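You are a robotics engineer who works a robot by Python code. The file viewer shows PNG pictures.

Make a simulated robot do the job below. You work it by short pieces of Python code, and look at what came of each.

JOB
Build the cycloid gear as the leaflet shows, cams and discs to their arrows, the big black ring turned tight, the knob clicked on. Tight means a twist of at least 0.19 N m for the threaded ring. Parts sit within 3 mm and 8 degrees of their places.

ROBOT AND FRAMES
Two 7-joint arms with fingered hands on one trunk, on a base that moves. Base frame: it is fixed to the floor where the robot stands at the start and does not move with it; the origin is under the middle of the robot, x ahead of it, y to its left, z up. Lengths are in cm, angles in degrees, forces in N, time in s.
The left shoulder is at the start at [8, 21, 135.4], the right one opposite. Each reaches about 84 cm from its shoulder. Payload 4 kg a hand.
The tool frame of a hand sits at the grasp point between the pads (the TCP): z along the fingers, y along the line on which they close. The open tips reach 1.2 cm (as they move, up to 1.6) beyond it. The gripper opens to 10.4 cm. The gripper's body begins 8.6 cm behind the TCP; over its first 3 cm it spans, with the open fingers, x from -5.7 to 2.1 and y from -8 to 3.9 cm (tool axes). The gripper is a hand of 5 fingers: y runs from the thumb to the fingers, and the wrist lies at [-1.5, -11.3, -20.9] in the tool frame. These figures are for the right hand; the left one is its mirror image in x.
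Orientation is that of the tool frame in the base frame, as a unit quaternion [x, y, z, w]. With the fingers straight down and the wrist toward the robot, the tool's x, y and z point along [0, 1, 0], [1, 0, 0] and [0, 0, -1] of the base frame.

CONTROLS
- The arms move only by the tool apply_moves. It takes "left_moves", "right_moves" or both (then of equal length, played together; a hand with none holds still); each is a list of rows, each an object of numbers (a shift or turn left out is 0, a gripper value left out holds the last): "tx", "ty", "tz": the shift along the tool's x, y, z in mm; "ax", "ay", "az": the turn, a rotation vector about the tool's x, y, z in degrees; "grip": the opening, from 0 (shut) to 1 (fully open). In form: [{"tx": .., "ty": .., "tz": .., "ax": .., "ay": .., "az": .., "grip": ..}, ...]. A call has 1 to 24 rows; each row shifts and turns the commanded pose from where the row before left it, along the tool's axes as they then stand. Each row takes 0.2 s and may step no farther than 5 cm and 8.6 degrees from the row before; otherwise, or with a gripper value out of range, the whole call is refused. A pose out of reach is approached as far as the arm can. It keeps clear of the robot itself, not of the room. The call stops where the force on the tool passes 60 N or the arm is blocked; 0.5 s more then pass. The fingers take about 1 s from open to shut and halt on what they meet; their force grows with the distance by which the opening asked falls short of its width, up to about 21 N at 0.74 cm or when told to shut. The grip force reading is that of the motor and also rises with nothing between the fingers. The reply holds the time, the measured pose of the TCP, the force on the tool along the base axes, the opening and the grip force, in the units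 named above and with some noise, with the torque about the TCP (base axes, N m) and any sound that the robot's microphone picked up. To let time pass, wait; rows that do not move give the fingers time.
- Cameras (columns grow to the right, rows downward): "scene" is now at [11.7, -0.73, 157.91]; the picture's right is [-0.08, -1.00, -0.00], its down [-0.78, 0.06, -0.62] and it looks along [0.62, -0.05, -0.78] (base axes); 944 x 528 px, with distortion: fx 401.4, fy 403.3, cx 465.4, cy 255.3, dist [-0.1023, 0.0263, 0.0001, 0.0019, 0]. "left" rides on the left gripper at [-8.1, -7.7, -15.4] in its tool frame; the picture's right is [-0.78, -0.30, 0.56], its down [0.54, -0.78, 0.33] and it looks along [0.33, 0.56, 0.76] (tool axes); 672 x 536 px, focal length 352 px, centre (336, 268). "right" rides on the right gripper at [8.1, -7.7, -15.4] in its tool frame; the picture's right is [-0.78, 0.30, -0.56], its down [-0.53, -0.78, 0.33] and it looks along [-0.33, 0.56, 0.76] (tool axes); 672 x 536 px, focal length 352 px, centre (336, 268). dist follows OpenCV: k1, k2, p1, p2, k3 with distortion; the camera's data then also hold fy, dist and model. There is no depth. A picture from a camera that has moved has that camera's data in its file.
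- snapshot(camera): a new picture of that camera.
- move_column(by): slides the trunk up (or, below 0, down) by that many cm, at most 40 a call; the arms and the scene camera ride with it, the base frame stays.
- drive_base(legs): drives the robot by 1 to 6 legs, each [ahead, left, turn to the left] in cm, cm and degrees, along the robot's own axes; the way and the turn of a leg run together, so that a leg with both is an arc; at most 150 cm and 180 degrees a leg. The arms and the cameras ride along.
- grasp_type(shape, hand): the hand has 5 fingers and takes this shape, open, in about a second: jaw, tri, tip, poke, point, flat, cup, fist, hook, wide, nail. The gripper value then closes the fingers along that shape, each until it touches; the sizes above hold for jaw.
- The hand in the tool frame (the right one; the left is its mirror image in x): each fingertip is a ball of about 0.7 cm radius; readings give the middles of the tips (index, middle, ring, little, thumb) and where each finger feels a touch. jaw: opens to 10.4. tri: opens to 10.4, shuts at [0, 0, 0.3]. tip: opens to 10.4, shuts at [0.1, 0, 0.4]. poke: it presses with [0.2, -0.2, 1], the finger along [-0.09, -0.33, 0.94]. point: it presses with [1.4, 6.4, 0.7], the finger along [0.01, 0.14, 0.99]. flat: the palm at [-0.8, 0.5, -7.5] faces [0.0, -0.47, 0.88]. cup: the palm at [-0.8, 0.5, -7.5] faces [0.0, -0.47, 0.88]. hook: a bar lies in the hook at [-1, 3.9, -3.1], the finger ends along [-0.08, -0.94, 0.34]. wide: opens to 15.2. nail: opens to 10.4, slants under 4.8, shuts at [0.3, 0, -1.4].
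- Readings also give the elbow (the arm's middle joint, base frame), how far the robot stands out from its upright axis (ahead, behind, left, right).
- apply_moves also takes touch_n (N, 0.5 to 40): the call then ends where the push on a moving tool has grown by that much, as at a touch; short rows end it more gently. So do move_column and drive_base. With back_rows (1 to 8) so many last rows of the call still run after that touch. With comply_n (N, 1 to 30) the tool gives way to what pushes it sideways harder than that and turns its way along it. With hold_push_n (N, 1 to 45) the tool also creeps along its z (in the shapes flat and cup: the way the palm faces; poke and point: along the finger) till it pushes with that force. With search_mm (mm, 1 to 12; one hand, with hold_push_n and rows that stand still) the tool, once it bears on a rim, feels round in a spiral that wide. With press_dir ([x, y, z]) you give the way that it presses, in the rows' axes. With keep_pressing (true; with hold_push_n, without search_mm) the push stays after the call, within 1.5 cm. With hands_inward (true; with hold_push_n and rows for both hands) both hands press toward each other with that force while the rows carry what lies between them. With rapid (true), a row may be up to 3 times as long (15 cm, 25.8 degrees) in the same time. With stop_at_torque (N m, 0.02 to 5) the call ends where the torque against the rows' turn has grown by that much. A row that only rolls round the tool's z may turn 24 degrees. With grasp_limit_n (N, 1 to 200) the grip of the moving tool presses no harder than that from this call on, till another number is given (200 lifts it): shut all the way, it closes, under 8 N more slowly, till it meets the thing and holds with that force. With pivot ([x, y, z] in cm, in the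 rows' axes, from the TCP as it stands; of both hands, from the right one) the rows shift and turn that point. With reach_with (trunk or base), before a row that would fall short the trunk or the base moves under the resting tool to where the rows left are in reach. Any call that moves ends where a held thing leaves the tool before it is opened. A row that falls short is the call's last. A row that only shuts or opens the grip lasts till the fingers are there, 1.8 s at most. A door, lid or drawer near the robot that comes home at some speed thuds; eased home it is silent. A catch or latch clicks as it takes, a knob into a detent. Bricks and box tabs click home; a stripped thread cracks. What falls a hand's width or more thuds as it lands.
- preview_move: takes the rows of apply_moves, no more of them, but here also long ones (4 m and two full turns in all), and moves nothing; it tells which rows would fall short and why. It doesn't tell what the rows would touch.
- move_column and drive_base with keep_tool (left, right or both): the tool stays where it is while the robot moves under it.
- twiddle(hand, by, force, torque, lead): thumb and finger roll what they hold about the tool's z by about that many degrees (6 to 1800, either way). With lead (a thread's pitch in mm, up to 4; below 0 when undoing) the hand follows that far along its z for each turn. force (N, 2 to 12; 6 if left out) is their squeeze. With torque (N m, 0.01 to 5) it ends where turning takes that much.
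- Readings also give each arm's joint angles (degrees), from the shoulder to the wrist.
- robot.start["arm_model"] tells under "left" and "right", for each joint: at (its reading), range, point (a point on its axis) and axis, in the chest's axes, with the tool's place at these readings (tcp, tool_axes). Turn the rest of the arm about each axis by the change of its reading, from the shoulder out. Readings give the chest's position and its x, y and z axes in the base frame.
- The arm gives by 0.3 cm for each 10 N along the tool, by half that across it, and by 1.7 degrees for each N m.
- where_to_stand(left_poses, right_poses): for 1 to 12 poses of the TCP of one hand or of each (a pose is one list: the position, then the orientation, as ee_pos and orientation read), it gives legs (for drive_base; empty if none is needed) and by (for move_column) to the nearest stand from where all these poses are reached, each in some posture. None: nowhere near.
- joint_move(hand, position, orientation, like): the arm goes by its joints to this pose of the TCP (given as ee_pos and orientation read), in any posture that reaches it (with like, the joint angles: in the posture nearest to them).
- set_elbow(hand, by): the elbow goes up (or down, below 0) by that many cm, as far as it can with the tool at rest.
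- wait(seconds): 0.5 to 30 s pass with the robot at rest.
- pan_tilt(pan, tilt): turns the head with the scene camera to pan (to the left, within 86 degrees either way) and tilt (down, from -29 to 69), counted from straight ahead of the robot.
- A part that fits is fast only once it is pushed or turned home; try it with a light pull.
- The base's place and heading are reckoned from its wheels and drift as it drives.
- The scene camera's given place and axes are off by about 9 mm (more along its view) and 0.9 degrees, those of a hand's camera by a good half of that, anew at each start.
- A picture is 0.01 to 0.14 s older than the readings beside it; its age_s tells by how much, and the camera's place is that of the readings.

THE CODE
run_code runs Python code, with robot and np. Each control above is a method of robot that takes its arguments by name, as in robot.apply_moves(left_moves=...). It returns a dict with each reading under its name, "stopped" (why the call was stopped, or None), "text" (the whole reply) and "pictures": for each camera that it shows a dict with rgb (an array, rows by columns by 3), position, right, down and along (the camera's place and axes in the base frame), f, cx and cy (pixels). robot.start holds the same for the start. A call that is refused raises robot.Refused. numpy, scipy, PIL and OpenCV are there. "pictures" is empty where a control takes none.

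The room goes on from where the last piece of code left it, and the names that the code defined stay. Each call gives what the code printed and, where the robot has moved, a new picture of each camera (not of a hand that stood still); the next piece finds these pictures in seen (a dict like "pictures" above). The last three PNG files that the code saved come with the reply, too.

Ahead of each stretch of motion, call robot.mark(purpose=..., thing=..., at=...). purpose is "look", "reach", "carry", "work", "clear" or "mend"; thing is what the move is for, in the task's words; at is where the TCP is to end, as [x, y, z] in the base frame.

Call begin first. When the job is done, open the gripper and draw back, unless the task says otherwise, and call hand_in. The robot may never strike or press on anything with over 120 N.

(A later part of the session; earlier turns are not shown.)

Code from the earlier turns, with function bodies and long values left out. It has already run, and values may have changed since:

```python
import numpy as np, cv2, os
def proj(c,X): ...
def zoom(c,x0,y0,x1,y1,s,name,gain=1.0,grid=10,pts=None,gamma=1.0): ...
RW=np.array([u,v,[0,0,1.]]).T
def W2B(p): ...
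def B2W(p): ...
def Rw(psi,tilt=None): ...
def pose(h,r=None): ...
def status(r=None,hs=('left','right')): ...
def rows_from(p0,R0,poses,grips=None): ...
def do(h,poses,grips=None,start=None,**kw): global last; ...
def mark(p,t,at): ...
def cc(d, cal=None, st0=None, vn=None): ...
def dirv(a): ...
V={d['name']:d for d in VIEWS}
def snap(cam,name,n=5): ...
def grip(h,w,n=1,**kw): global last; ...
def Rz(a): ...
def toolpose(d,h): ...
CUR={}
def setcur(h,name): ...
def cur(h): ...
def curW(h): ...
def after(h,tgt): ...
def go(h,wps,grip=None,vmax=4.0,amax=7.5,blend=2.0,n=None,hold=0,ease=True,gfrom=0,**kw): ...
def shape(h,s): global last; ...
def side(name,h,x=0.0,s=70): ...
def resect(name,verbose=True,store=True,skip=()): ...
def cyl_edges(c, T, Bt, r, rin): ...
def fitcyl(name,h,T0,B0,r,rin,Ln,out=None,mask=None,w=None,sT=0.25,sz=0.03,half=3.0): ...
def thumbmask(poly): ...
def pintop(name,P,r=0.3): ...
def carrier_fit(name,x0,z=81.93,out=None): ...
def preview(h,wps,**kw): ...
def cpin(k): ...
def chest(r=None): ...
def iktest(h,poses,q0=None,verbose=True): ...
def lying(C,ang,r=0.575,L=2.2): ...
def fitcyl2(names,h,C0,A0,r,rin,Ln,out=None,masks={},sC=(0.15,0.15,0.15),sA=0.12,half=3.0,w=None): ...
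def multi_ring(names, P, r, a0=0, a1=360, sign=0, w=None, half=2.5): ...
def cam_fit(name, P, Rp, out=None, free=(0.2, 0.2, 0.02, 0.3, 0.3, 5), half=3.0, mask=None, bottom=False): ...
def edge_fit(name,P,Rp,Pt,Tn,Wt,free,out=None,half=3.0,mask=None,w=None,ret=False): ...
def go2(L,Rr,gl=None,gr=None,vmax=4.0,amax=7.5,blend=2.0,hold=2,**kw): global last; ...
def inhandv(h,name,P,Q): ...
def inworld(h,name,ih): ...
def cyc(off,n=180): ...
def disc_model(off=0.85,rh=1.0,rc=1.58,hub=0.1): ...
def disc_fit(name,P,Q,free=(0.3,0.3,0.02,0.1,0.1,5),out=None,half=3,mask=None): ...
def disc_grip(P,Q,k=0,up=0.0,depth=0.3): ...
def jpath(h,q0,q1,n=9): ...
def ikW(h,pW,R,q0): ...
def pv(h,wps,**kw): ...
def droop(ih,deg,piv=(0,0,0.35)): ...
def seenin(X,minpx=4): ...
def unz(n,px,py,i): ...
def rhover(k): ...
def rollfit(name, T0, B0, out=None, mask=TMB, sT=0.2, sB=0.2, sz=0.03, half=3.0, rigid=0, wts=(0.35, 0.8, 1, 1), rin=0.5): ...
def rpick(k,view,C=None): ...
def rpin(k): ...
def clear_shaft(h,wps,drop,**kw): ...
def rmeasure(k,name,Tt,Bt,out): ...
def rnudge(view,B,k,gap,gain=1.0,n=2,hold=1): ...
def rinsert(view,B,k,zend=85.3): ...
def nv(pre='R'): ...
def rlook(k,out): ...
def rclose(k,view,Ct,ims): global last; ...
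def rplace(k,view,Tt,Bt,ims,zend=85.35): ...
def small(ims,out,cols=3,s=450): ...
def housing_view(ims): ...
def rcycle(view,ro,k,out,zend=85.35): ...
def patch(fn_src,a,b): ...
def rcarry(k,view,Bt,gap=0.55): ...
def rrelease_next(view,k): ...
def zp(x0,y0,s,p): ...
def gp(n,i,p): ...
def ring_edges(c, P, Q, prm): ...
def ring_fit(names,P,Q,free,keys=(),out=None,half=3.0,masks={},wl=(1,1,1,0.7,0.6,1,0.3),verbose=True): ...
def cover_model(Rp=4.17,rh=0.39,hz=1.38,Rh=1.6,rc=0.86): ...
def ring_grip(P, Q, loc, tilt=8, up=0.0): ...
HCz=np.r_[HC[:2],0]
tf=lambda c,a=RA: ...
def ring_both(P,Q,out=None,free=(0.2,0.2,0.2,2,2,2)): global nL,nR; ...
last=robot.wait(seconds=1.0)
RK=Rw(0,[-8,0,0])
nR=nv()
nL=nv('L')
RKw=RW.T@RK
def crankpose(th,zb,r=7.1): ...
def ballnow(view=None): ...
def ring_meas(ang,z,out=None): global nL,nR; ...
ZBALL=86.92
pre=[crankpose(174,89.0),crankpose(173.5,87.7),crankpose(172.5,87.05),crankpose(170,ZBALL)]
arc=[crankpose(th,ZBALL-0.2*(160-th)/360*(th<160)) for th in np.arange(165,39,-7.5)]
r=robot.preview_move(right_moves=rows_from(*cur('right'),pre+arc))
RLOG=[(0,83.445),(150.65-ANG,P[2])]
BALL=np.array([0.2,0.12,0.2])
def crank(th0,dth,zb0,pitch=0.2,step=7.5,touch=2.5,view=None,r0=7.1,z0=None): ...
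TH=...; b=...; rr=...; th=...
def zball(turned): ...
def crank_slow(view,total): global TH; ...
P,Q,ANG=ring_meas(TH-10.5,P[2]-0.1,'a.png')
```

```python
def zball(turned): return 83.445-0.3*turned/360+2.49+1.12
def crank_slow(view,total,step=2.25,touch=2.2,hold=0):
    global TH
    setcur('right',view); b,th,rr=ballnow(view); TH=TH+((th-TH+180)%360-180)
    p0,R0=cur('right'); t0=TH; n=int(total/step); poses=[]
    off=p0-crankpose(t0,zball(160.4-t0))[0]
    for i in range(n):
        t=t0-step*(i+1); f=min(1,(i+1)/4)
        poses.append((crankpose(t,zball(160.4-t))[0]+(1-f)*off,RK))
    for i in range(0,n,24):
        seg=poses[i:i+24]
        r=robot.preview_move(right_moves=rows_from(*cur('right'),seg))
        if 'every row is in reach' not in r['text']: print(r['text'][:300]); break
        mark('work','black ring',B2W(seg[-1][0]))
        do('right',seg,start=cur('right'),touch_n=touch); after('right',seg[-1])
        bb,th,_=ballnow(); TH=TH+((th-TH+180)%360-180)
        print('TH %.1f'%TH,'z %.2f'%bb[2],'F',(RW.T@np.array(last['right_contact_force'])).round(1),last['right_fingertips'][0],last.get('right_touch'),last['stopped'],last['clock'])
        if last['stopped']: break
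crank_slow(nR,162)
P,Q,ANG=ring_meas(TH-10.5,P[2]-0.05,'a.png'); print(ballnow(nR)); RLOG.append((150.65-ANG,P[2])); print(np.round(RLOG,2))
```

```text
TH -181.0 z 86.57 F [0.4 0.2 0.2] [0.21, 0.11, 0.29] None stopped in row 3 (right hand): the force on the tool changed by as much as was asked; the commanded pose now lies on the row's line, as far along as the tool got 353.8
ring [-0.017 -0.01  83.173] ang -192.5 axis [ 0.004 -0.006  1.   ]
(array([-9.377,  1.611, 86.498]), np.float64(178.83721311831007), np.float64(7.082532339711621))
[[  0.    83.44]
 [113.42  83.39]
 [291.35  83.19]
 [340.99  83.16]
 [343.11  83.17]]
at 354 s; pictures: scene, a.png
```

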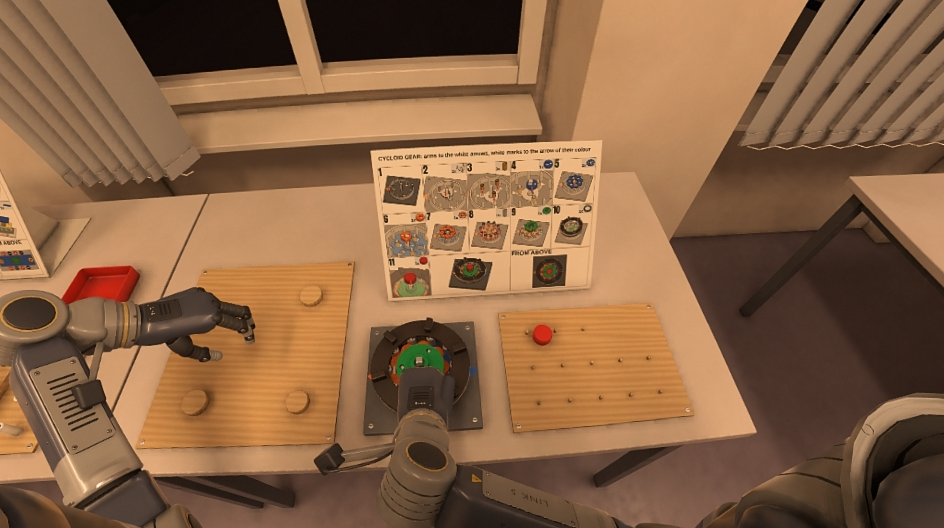

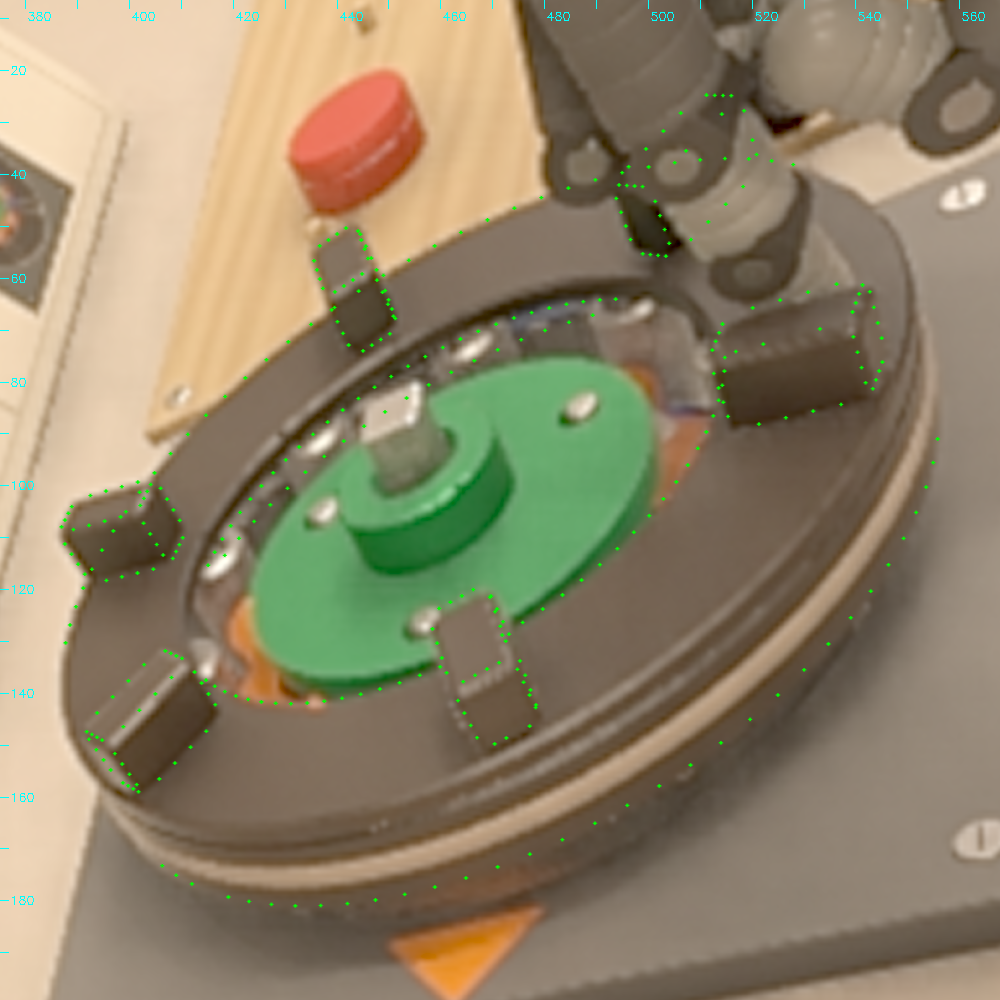

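```python
def torque_now():
    F=RW.T@np.array(last.get('right_mean force',last['right_contact_force'])); p,R=pose('right'); p,R=B2W(p),RW.T@R
    t=last.get('right_touch'); cpt=p+R@np.array(t[0] if t and t[0] else last['right_fingertips'][0]); d=cpt-HCz
    return F.round(2),round(float(d[0]*F[1]-d[1]*F[0])/100,3),round(float(np.linalg.norm(d[:2])),2)
pd=(RKw.T@dirv(79)).round(3).tolist(); print(pd)
mark('work','black ring',curW('right')[0]+0.6*dirv(79))
last=robot.apply_moves(right_moves=[dict(tx=0.0)]*10,hold_push_n=4.0,press_dir=pd); CUR['right']=pose('right')
status(hs=['right']); print(torque_now())
P,Q,ANG=ring_meas(ANG-2,P[2],'a.png'); print(ballnow(nR)); RLOG.append((150.65-ANG,P[2])); print(np.round(RLOG,2))
```

```text
[0.982, 0.189, 0.027]
right W [-9.52  1.78 86.84] yaw -0.1 z [ 0.137  0.003 -0.991] F [-0.7 -2.8  0.7] M [0.05 0.02 0.02] w 0.01 gf 0.2 poke q [-15.1, 0.1, -54.7, 102.5, -42.1, -85.8, 67.8]
   tips [[0.21, 0.11, 0.29], [-0.9, -0.44, -4.73], [-2.51, -0.72, -5.46], [-3.73, -0.79, -6.11], [0.62, -0.24, -4.19]] {'right_mean force': [0.49, -2.26, -0.04], 'right_touch': [[0.82, 0.49, -0.39], None, None, None, None], "right joints allow a turn about the tool's z of": [40.0, -280.0]}
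t 356.0 stopped None {}
(array([-0.18, -2.31, -0.04]), 0.158, 6.88)
ring [-0.02  -0.029 83.404] ang -193.7 axis [ 0.033 -0.031  0.999]
(array([-9.29 ,  1.941, 86.51 ]), np.float64(176.13224986978477), np.float64(7.010105855075827))
[[  0.    83.44]
 [113.42  83.39]
 [291.35  83.19]
 [340.99  83.16]
 [343.11  83.17]
 [344.34  83.4 ]]
at 356 s; pictures: scene, right, a.png
```

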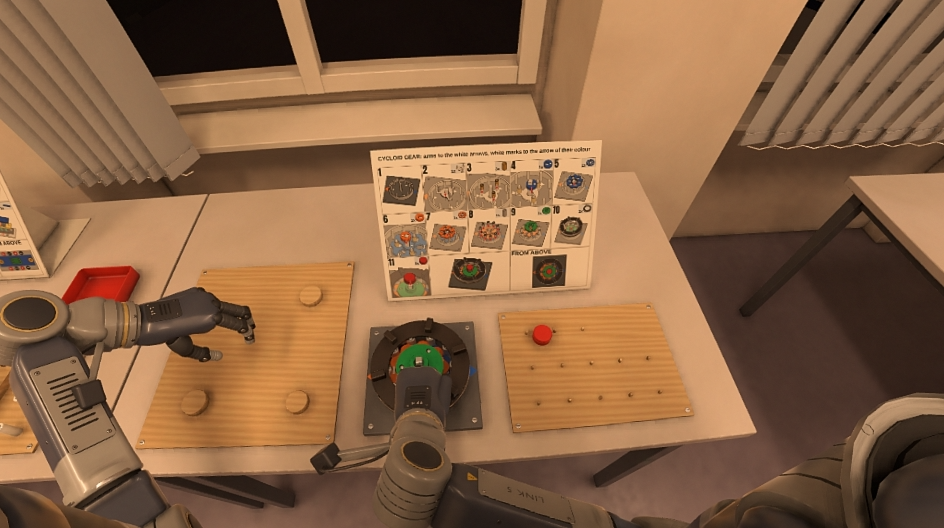

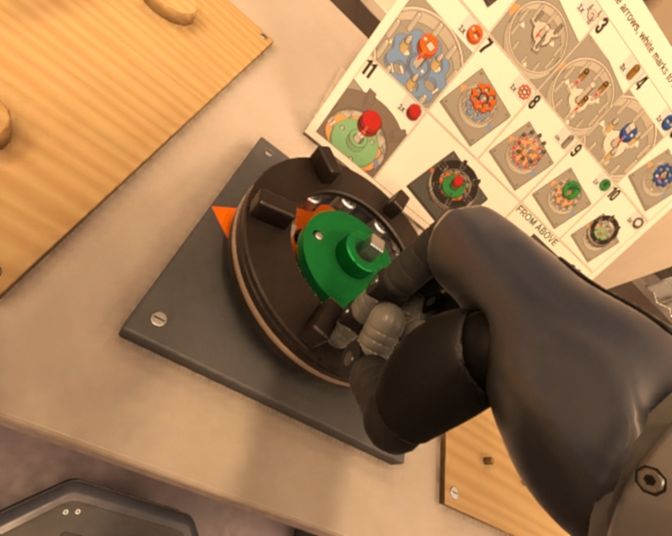

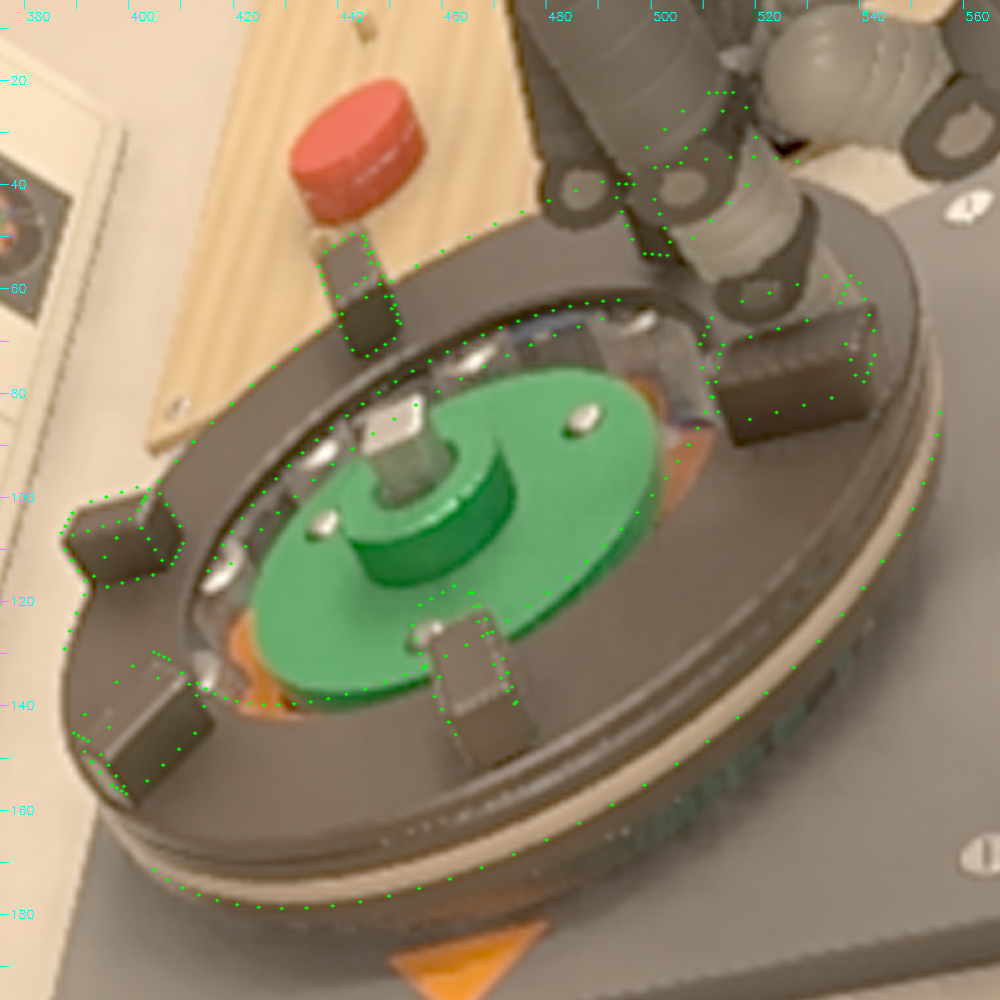

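```python
pd=(RKw.T@dirv(77)).round(3).tolist()
last=robot.apply_moves(right_moves=[dict(tx=0.0)]*12,hold_push_n=4.3,press_dir=pd); CUR['right']=pose('right')
status(hs=['right']); print(torque_now())
last=robot.wait(seconds=0.6); status(hs=['right']); print(torque_now())
def ring_meas(ang,z,out=None):
    global nR,nL
    nR=nv(); snap('right',nR); resect(nR,verbose=False); nL=nv('L'); snap('left',nL); resect(nL,verbose=False)
    P,Q=HCz+[0,0,z],Rz(ang)
    P,Q,_=ring_fit([nL],P,Q,(0.01,0.01,0.03,0.1,0.1,5),half=5,verbose=False)
    P,Q,_=ring_fit([nL],P,Q,(0.03,0.03,0.2,0.7,0.7,4),out=out,half=2.5,verbose=False)
    a=np.degrees(np.arctan2(Q[1,0],Q[0,0])); a=ang+(a-ang+180)%360-180
    print('ring',(P-HCz).round(3),'ang %.1f'%a,'axis',Q[:,2].round(3)); return P,Q,a
b,th,rr=ballnow(); print(b,th,rr)
P,Q,ANG=ring_meas(th-360-10.8,83.15,'a.png'); print(ballnow(nR)); RLOG.append((150.65-ANG,P[2])); print(np.round(RLOG,2))
```

```text
right W [-9.35  1.99 86.88] yaw -0.1 z [ 0.137  0.003 -0.991] F [ 0. -2.  1.] M [0.02 0.02 0.  ] w 0.01 gf 0.0 poke q [-15.3, 0.8, -54.9, 102.1, -41.7, -86.3, 68.3]
   tips [[0.29, -0.31, 0.09], [-0.9, -0.44, -4.73], [-2.51, -0.72, -5.46], [-3.73, -0.79, -6.11], [0.62, -0.24, -4.19]] {'right_mean force': [0.45, -3.07, 0.0], 'right_touch': [[0.86, 0.3, -0.47], None, None, None, None], "right joints allow a turn about the tool's z of": [40.0, -280.0]}
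t 358.7 stopped None {}
(array([-0.45, -3.07,  0.  ]), 0.216, 6.96)
right W [-9.31  1.97 86.88] yaw -0.1 z [ 0.137  0.003 -0.991] F [ 2.1 -3.4 -0.2] M [-0.04  0.01  0.  ] w 0.01 gf 0.0 poke q [-15.3, 0.8, -54.9, 102.1, -41.7, -86.3, 68.3]
   tips [[0.3, -0.38, 0.07], [-0.9, -0.44, -4.73], [-2.51, -0.72, -5.46], [-3.73, -0.79, -6.11], [0.62, -0.24, -4.19]] {'right_mean force': [1.39, -2.0, 0.12], 'right_touch': [[0.89, 0.07, -0.33], None, None, None, None]}
t 359.3 stopped None {}
(array([ 0.76, -2.31,  0.12]), 0.151, 7.13)
[-9.681  2.274 86.759] 173.76546470880183 7.4282158771847335
ring [-0.013 -0.004 83.171] ang -195.3 axis [ 0.002 -0.006  1.   ]
(array([-9.696,  2.227, 86.663]), np.float64(174.1425519076221), np.float64(7.4388840231329665))
[[  0.    83.44]
 [113.42  83.39]
 [291.35  83.19]
 [340.99  83.16]
 [343.11  83.17]
 [344.34  83.4 ]
 [345.91  83.17]]
at 359 s; pictures: scene, a.png
```

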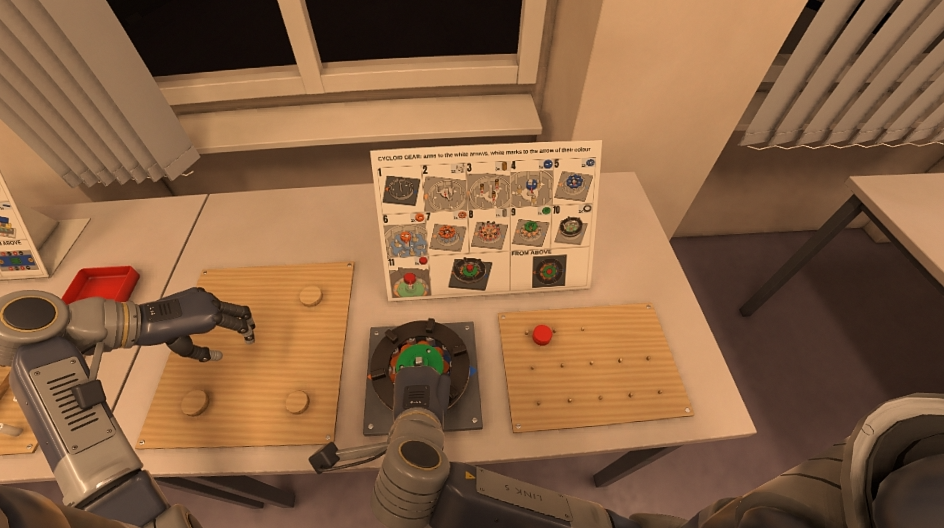

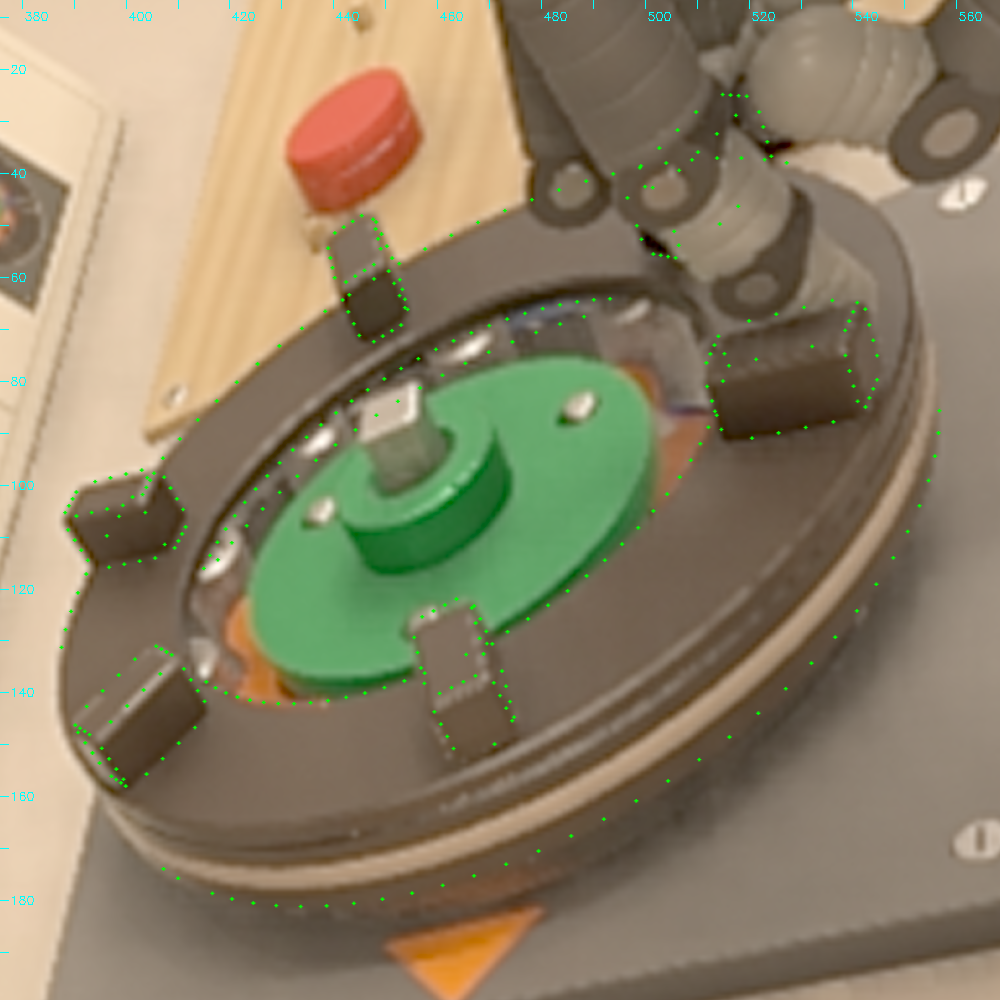

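```python
CUR['right']=pose('right')
mark('work','black ring',curW('right')[0]+0.6*dirv(98))
for i in range(6):
    d=RKw.T@(1.5*dirv(98))/2
    last=robot.apply_moves(right_moves=[dict(tx=float(d[0]),ty=float(d[1]),tz=float(d[2]))]*2+[dict(tx=0.0)]*4)
    F,tq,r_=torque_now(); b,th,rr=ballnow()
    print(i,'F',F,'torque',tq,'r',r_,'ball',last['right_fingertips'][0],'th %.1f r %.2f z %.2f'%(th,rr,b[2]),last['stopped'],[l for l in last['text'].split('\n') if 'sound' in l or 'hear' in l])
    if tq>=0.285 or rr>7.85 or last['stopped']: break
CUR['right']=pose('right')
P,Q,ANG=ring_meas(ANG-2,83.16,'a.png'); print(ballnow(nR)); RLOG.append((150.65-ANG,P[2]))
```

```text
0 F [-1.07 -2.65  1.35] torque 0.216 r 7.67 ball [0.45, -0.77, -0.11] th 171.7 r 8.03 z 86.77 None []
ring [-0.018 -0.007 83.163] ang -195.7 axis [ 0.004 -0.002  1.   ]
(array([-10.275,   2.594,  86.824]), np.float64(171.96362274719266), np.float64(8.05783194194042))
at 361 s; pictures: scene, a.png
```

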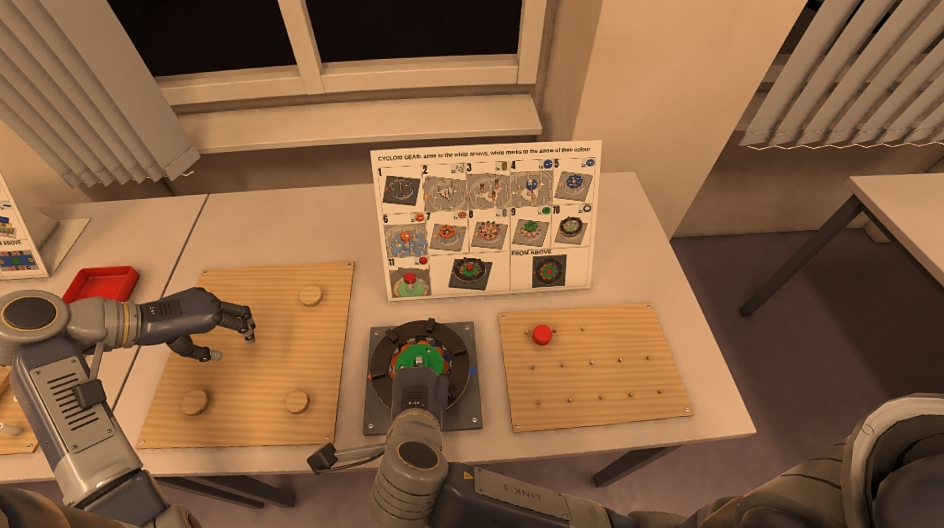

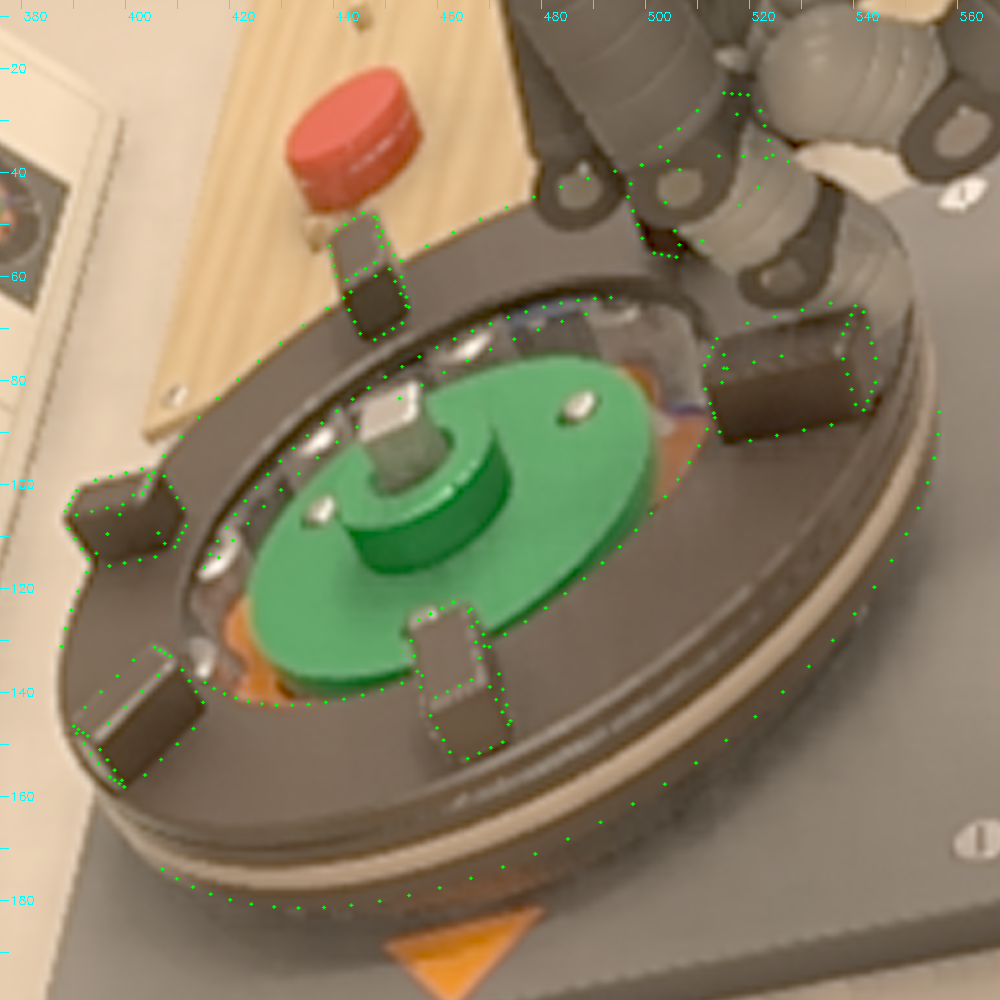

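```python
setcur('right',nR); p0,R0=curW('right')
PHI=ANG+360-60; print(PHI); tg=dirv(PHI-90); RK2=Rw(PHI-90,[-8,0,0]); RK2w=RW.T@RK2
THB=np.array([0.0,-2.25,0.3])
def thumbpose(gap,z): return HCz+7.1*dirv(PHI)-(1.21+gap)*tg+[0,0,z]-RK2w@THB
mark('reach','black ring (next lug, with the thumb)',thumbpose(0,86.7))
w1=[(p0-0.5*dirv(76)+[0,0,0.5],RW@R0),(p0-0.5*dirv(76)+[0,0,2.6],RW@R0),(thumbpose(0.8,90.3),RK2)]
w2=[(thumbpose(0.6,87.8),RK2),(thumbpose(0.45,86.72),RK2)]
print(pv('right',w1+w2,vmax=2.5,blend=0.6))
go('right',w1,vmax=2.5,blend=0.6)
shape('right','tri')
grip('right',3.0,n=1)
go('right',w2,vmax=1.2,blend=0.5,hold=3); status(hs=['right'])
F0=RW.T@np.array(last['right_mean force'])
P,Q,ANG=ring_meas(ANG,83.16,'a.png')
p,R=toolpose(nR,'right'); tb=p+R@np.array(last['right_fingertips'][4]); d=tb-HCz
print('thumb',tb.round(2),'radial %.2f'%(d@dirv(PHI)),'gap %.2f'%(-d@tg-1.21))
```

```text
104.29869027597906
('every row is in reach', 8)
right W [-3.68  8.54 87.38] yaw 14.2 z [ 0.136  0.031 -0.99 ] F [ 0.6  0.7 -0.1] M [ 0.   -0.03  0.01] w 2.92 gf 0.1 tri q [-17.7, 16.8, -52.9, 92.0, -24.9, -78.1, 59.1]
   tips [[0.94, 2.09, 0.34], [-0.93, 2.22, 0.41], [-2.51, -0.72, -5.46], [-3.6, -0.87, -6.21], [-0.02, -2.37, 0.4]] {'right_mean force': [-0.32, 0.07, -0.1], "right joints allow a turn about the tool's z of": [140.0, -230.0]}
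t 367.5 stopped None {}
ring [ 0.001  0.001 83.219] ang -196.0 axis [-0.009  0.003  1.   ]
thumb [-5.76  7.94 86.66] radial 7.13 gap 0.55
at 368 s; pictures: scene, right, a.png
```

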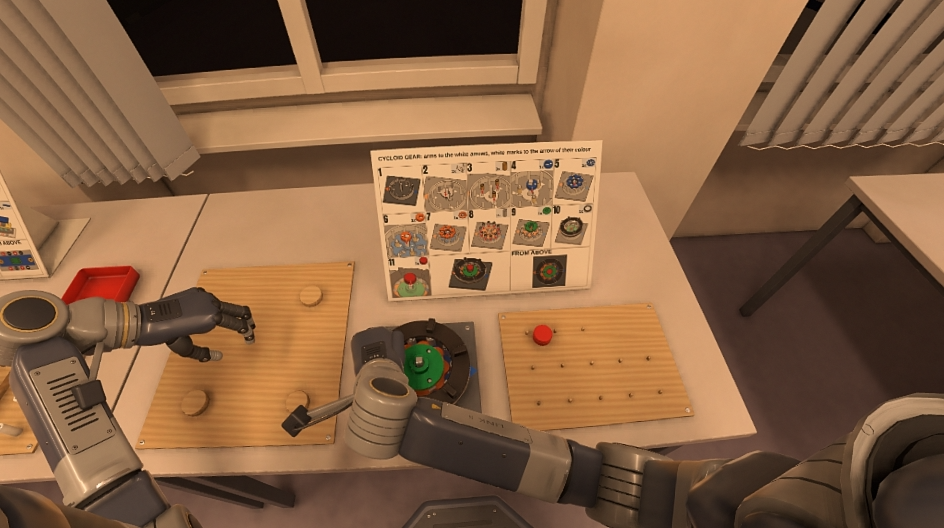

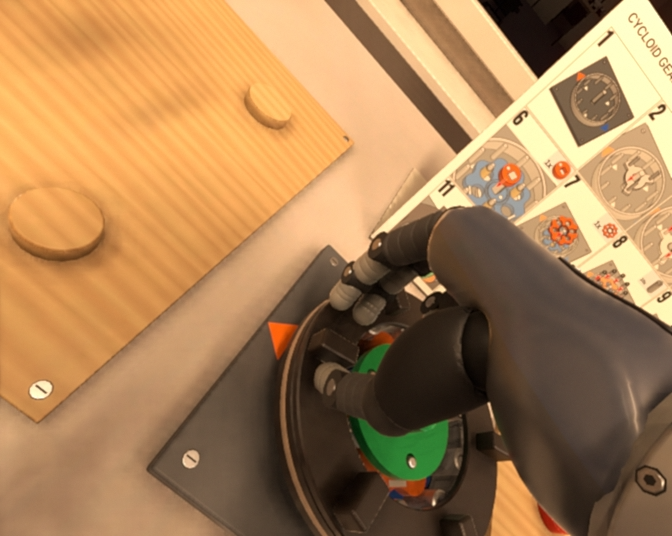

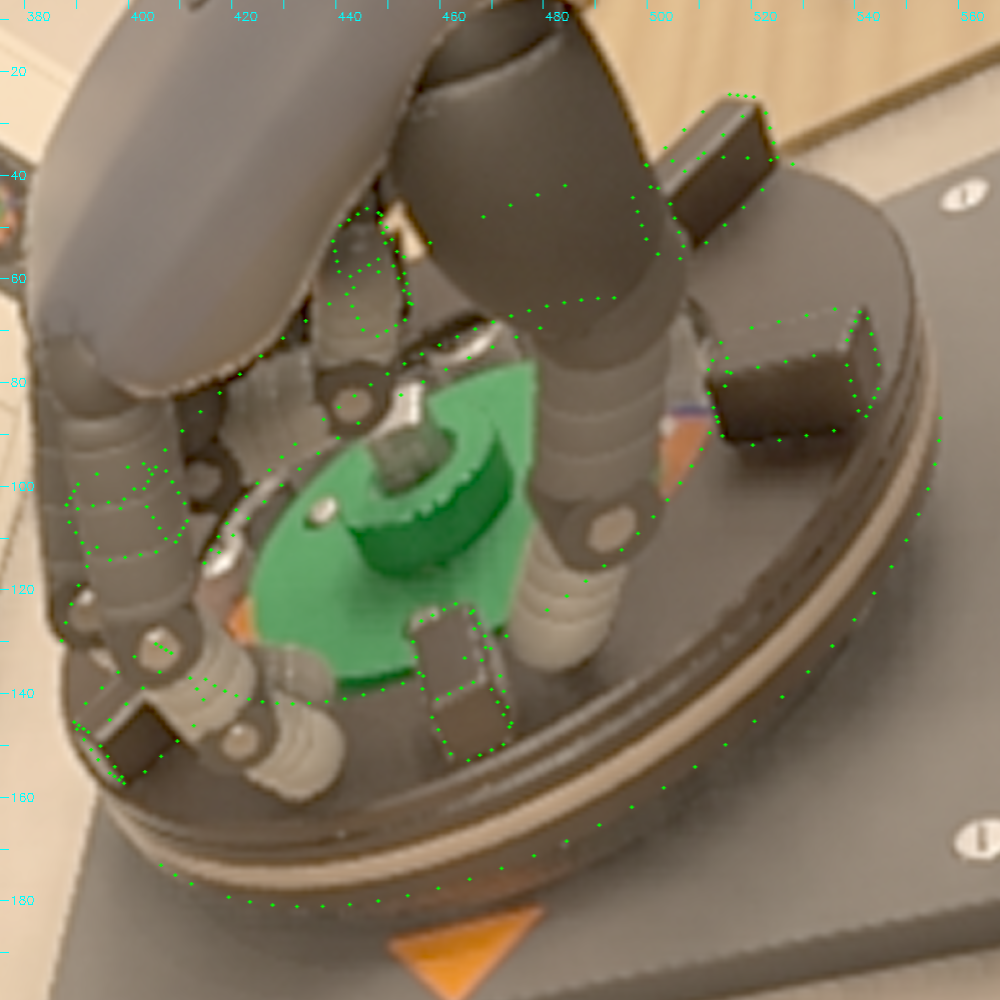

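```python
def tq_thumb():
    F=RW.T@np.array(last['right_mean force']); p,R=pose('right'); p,R=B2W(p),RW.T@R
    t=last.get('right_touch'); cpt=p+R@np.array(t[4] if t and t[4] else last['right_fingertips'][4]); d=cpt-HCz
    return F.round(2),round(float(d[0]*F[1]-d[1]*F[0])/100,3),round(float(np.linalg.norm(d[:2])),2),t
mark('work','black ring',curW('right')[0]+1.0*tg)
def push(dist,n,still=4):
    global last
    d=RK2w.T@(10*dist*dirv(PHI-92))/n
    last=robot.apply_moves(right_moves=[dict(tx=float(d[0]),ty=float(d[1]),tz=float(d[2]))]*n+[dict(tx=0.0)]*still)
    r=tq_thumb(); print('%.2f'%dist,r,last['right_fingertips'][4],last['stopped'],[l for l in last['text'].split('\n') if 'sound' in l or 'hear' in l],last['clock']); return r[1]
tq=push(0.5,3,3); tot=0.5
while tq<0.285 and tot<1.8 and not last['stopped']:
    s=0.12 if tq<0.12 else 0.08; tq=push(s,1); tot+=s
CUR['right']=pose('right')
P,Q,ANG=ring_meas(ANG-2,83.16,'a.png')
```

```text
0.50 (array([-1.04,  0.16,  0.18]), 0.066, 7.16, [None, None, None, None, [0.0, -1.69, 0.38]]) [-0.01, -2.38, 0.3] None [] 368.8
0.12 (array([-2.54, -1.42,  0.94]), 0.206, 7.16, [None, None, None, None, [-0.03, -1.82, 0.35]]) [-0.01, -2.38, 0.3] None [] 370.0
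0.08 (array([-3.11, -0.76,  0.26]), 0.229, 7.18, [None, None, None, None, [0.02, -1.74, 0.39]]) [-0.01, -2.38, 0.3] None [] 371.1
0.08 (array([-3.61, -0.9 ,  0.28]), 0.262, 7.06, [None, None, None, None, [-0.01, -1.69, 0.44]]) [0.01, -2.25, 0.33] None [] 372.2
0.08 (array([-3.24, -0.26, -0.81]), 0.223, 7.01, [None, None, None, None, [-0.05, -1.71, 0.43]]) [0.01, -2.25, 0.33] None [] 373.4
0.08 (array([-3.83, -0.49, -0.57]), 0.272, 7.17, [None, None, None, None, [0.0, -1.71, 0.26]]) [0.01, -2.25, 0.33] None [] 374.6
0.08 (array([-3.98, -0.76,  0.67]), 0.287, 7.12, [None, None, None, None, [0.06, -1.81, 0.41]]) [0.01, -2.25, 0.33] None [] 375.7
ring [ 0.001  0.01  83.146] ang -199.1 axis [-0.001 -0.004  1.   ]
at 376 s; pictures: scene, right, a.png
```

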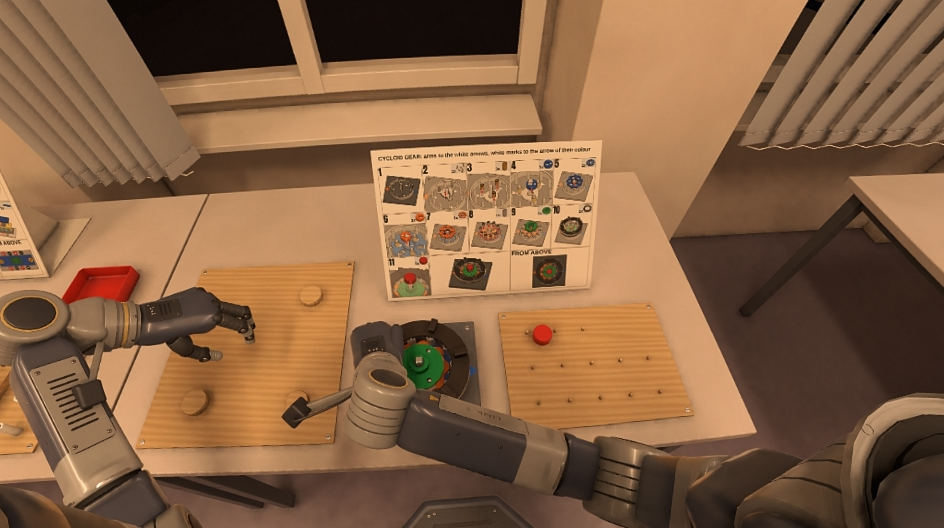

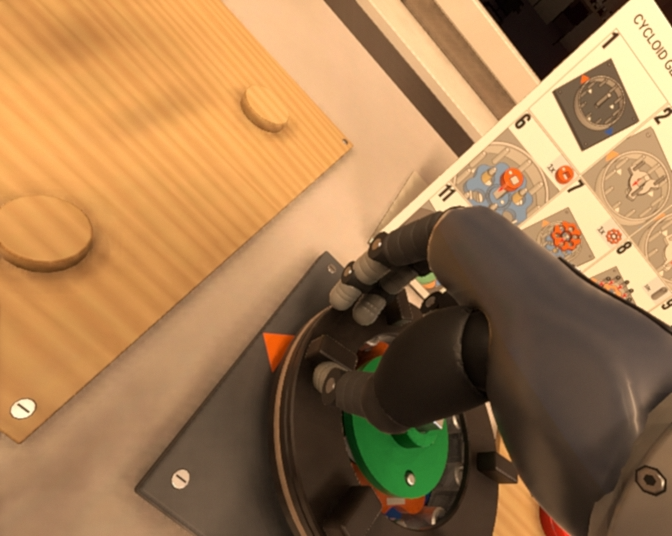

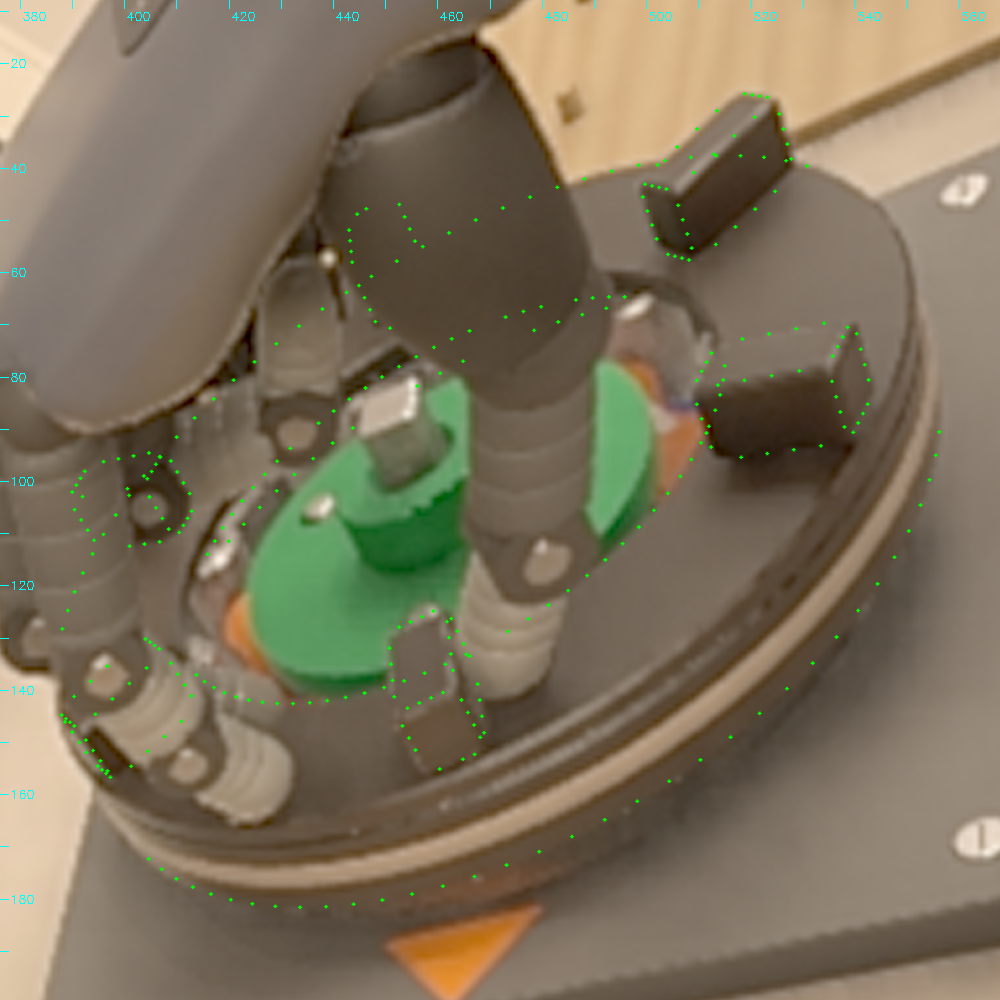

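```python
tq=push(0.2,2,6)
CUR['right']=pose('right')
P,Q,ANG=ring_meas(ANG-1.5,83.15,None); ANGT=ANG
# measure the knob meanwhile
KN=np.array([4.4,-21,81.6]); L=seenin(KN,8); print([l[:4] for l in L])
ims=[]
for n in ['L121','L123','R64','R75','L43',nL]:
    c=cc(n); uv=proj(c,KN)[0]; hw=3.2*c['f']/((KN-c['position'])@c['along'])
    ims.append(zoom(V[n],uv[0]-hw,uv[1]-hw,uv[0]+hw,uv[1]+hw,600/(2*hw),None,gamma=0.7))
small(ims,'a.png',3,600)
```

```text
0.20 (array([-4.38, -0.7 ,  1.06]), 0.313, 7.09, [None, None, None, None, [-0.07, -1.65, 0.42]]) [0.04, -2.28, 0.4] None [] 377.8
ring [-0.     0.008 83.152] ang -201.3 axis [-0.004  0.001  1.   ]
[('R1', 8.5, 72, 18), ('R3', 10.0, 69, 18), ('R10', 15.9, 52, 54), ('R11', 18.9, 45, 55), ('R12', 18.9, 45, 55), ('R15', 9.3, 32, -70), ('R16', 9.6, 30, -70), ('R17', 9.1, 33, -70), ('R18', 18.6, 40, 25), ('R19', 11.6, 30, -61), ('R20', 12.1, 28, -61), ('R21', 10.6, 35, -61), ('L31', 8.8, 35, -63), ('L32', 8.9, 34, -63), ('L33', 9.5, 31, -63), ('L34', 8.7, 36, -63), ('L39', 14.3, 46, -49), ('L40', 15.9, 43, -52), ('L42', 17.4, 38, -52), ('L43', 13.2, 47, -53), ('L55', 14.7, 46, -51), ('R59', 13.4, 47, -37), ('R60', 14.3, 44, -38), ('R61', 9.6, 29, -69), ('R62', 9.6, 29, -68), ('R63', 10.2, 26, -68), ('R64', 12.5, 37, -28), ('R65', 12.4, 37, -28), ('R66', 10.2, 30, -73), ('R67', 10.2, 30, -73), ('R68', 10.8, 27, -73), ('R69', 15.5, 49, -22), ('R71', 15.4, 49, -21), ('R72', 9.2, 29, -63), ('R73', 9.3, 29, -63), ('R74', 9.6, 26, -63), ('R75', 13.3, 39, -15), ('R77', 13.3, 39, -15), ('R78', 10.8, 33, -74), ('R79', 10.9, 33, -75), ('R80', 11.7, 29, -75), ('R81', 16.6, 51, -1), ('R83', 16.6, 51, 0), ('R84', 9.1, 30, -58), ('R85', 9.2, 30, -59), ('R86', 9.6, 27, -59), ('R87', 14.3, 40, 1), ('R89', 14.3, 40, 0), ('R90', 11.3, 36, -74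), ('R91', 11.4, 35, -73), ('R92', 12.1, 32, -73), ('R93', 18.4, 48, 21), ('R95', 18.6, 49, 22), ('R96', 9.5, 32, -56), ('R97', 9.6, 32, -56), ('R98', 10.0, 29, -55), ('R99', 15.5, 39, 15), ('R101', 15.5, 39, 15), ('R102', 11.3, 38, -68), ('R103', 11.3, 37, -68), ('R104', 12.0, 34, -67), ('R105', 20.3, 44, 38), ('R107', 20.3, 44, 38), ('R108', 10.1, 34, -56), ('R109', 10.1, 34, -56), ('R110', 10.7, 31, -56), ('R114', 10.7, 37, -61), ('R115', 10.8, 37, -60), ('R116', 11.4, 34, -60), ('R117', 10.5, 42, -58), ('L121', 11.9, 43, -47), ('L122', 12.9, 39, -47), ('L123', 13.2, 38, -47), ('R129', 9.2, 26, -53), ('R131', 9.2, 26, -53), ('R133', 9.3, 26, -53), ('R135', 9.5, 27, -53), ('R137', 9.5, 27, -54), ('R139', 9.5, 28, -54), ('R141', 9.5, 27, -53), ('R143', 9.5, 27, -53), ('R145', 8.4, 30, -53), ('R147', 10.6, 28, -71), ('R149', 9.9, 30, -50), ('R151', 9.1, 26, -52), ('R153', 9.0, 26, -53), ('R155', 9.0, 26, -53), ('R157', 9.0, 26, -53), ('R159', 9.0, 26, -53), ('R161', 10.6, 26, -61), ('R163', 10.8, 26, -62), ('R165', 10.9, 26, -63)]
at 378 s; pictures: scene, a.png
```

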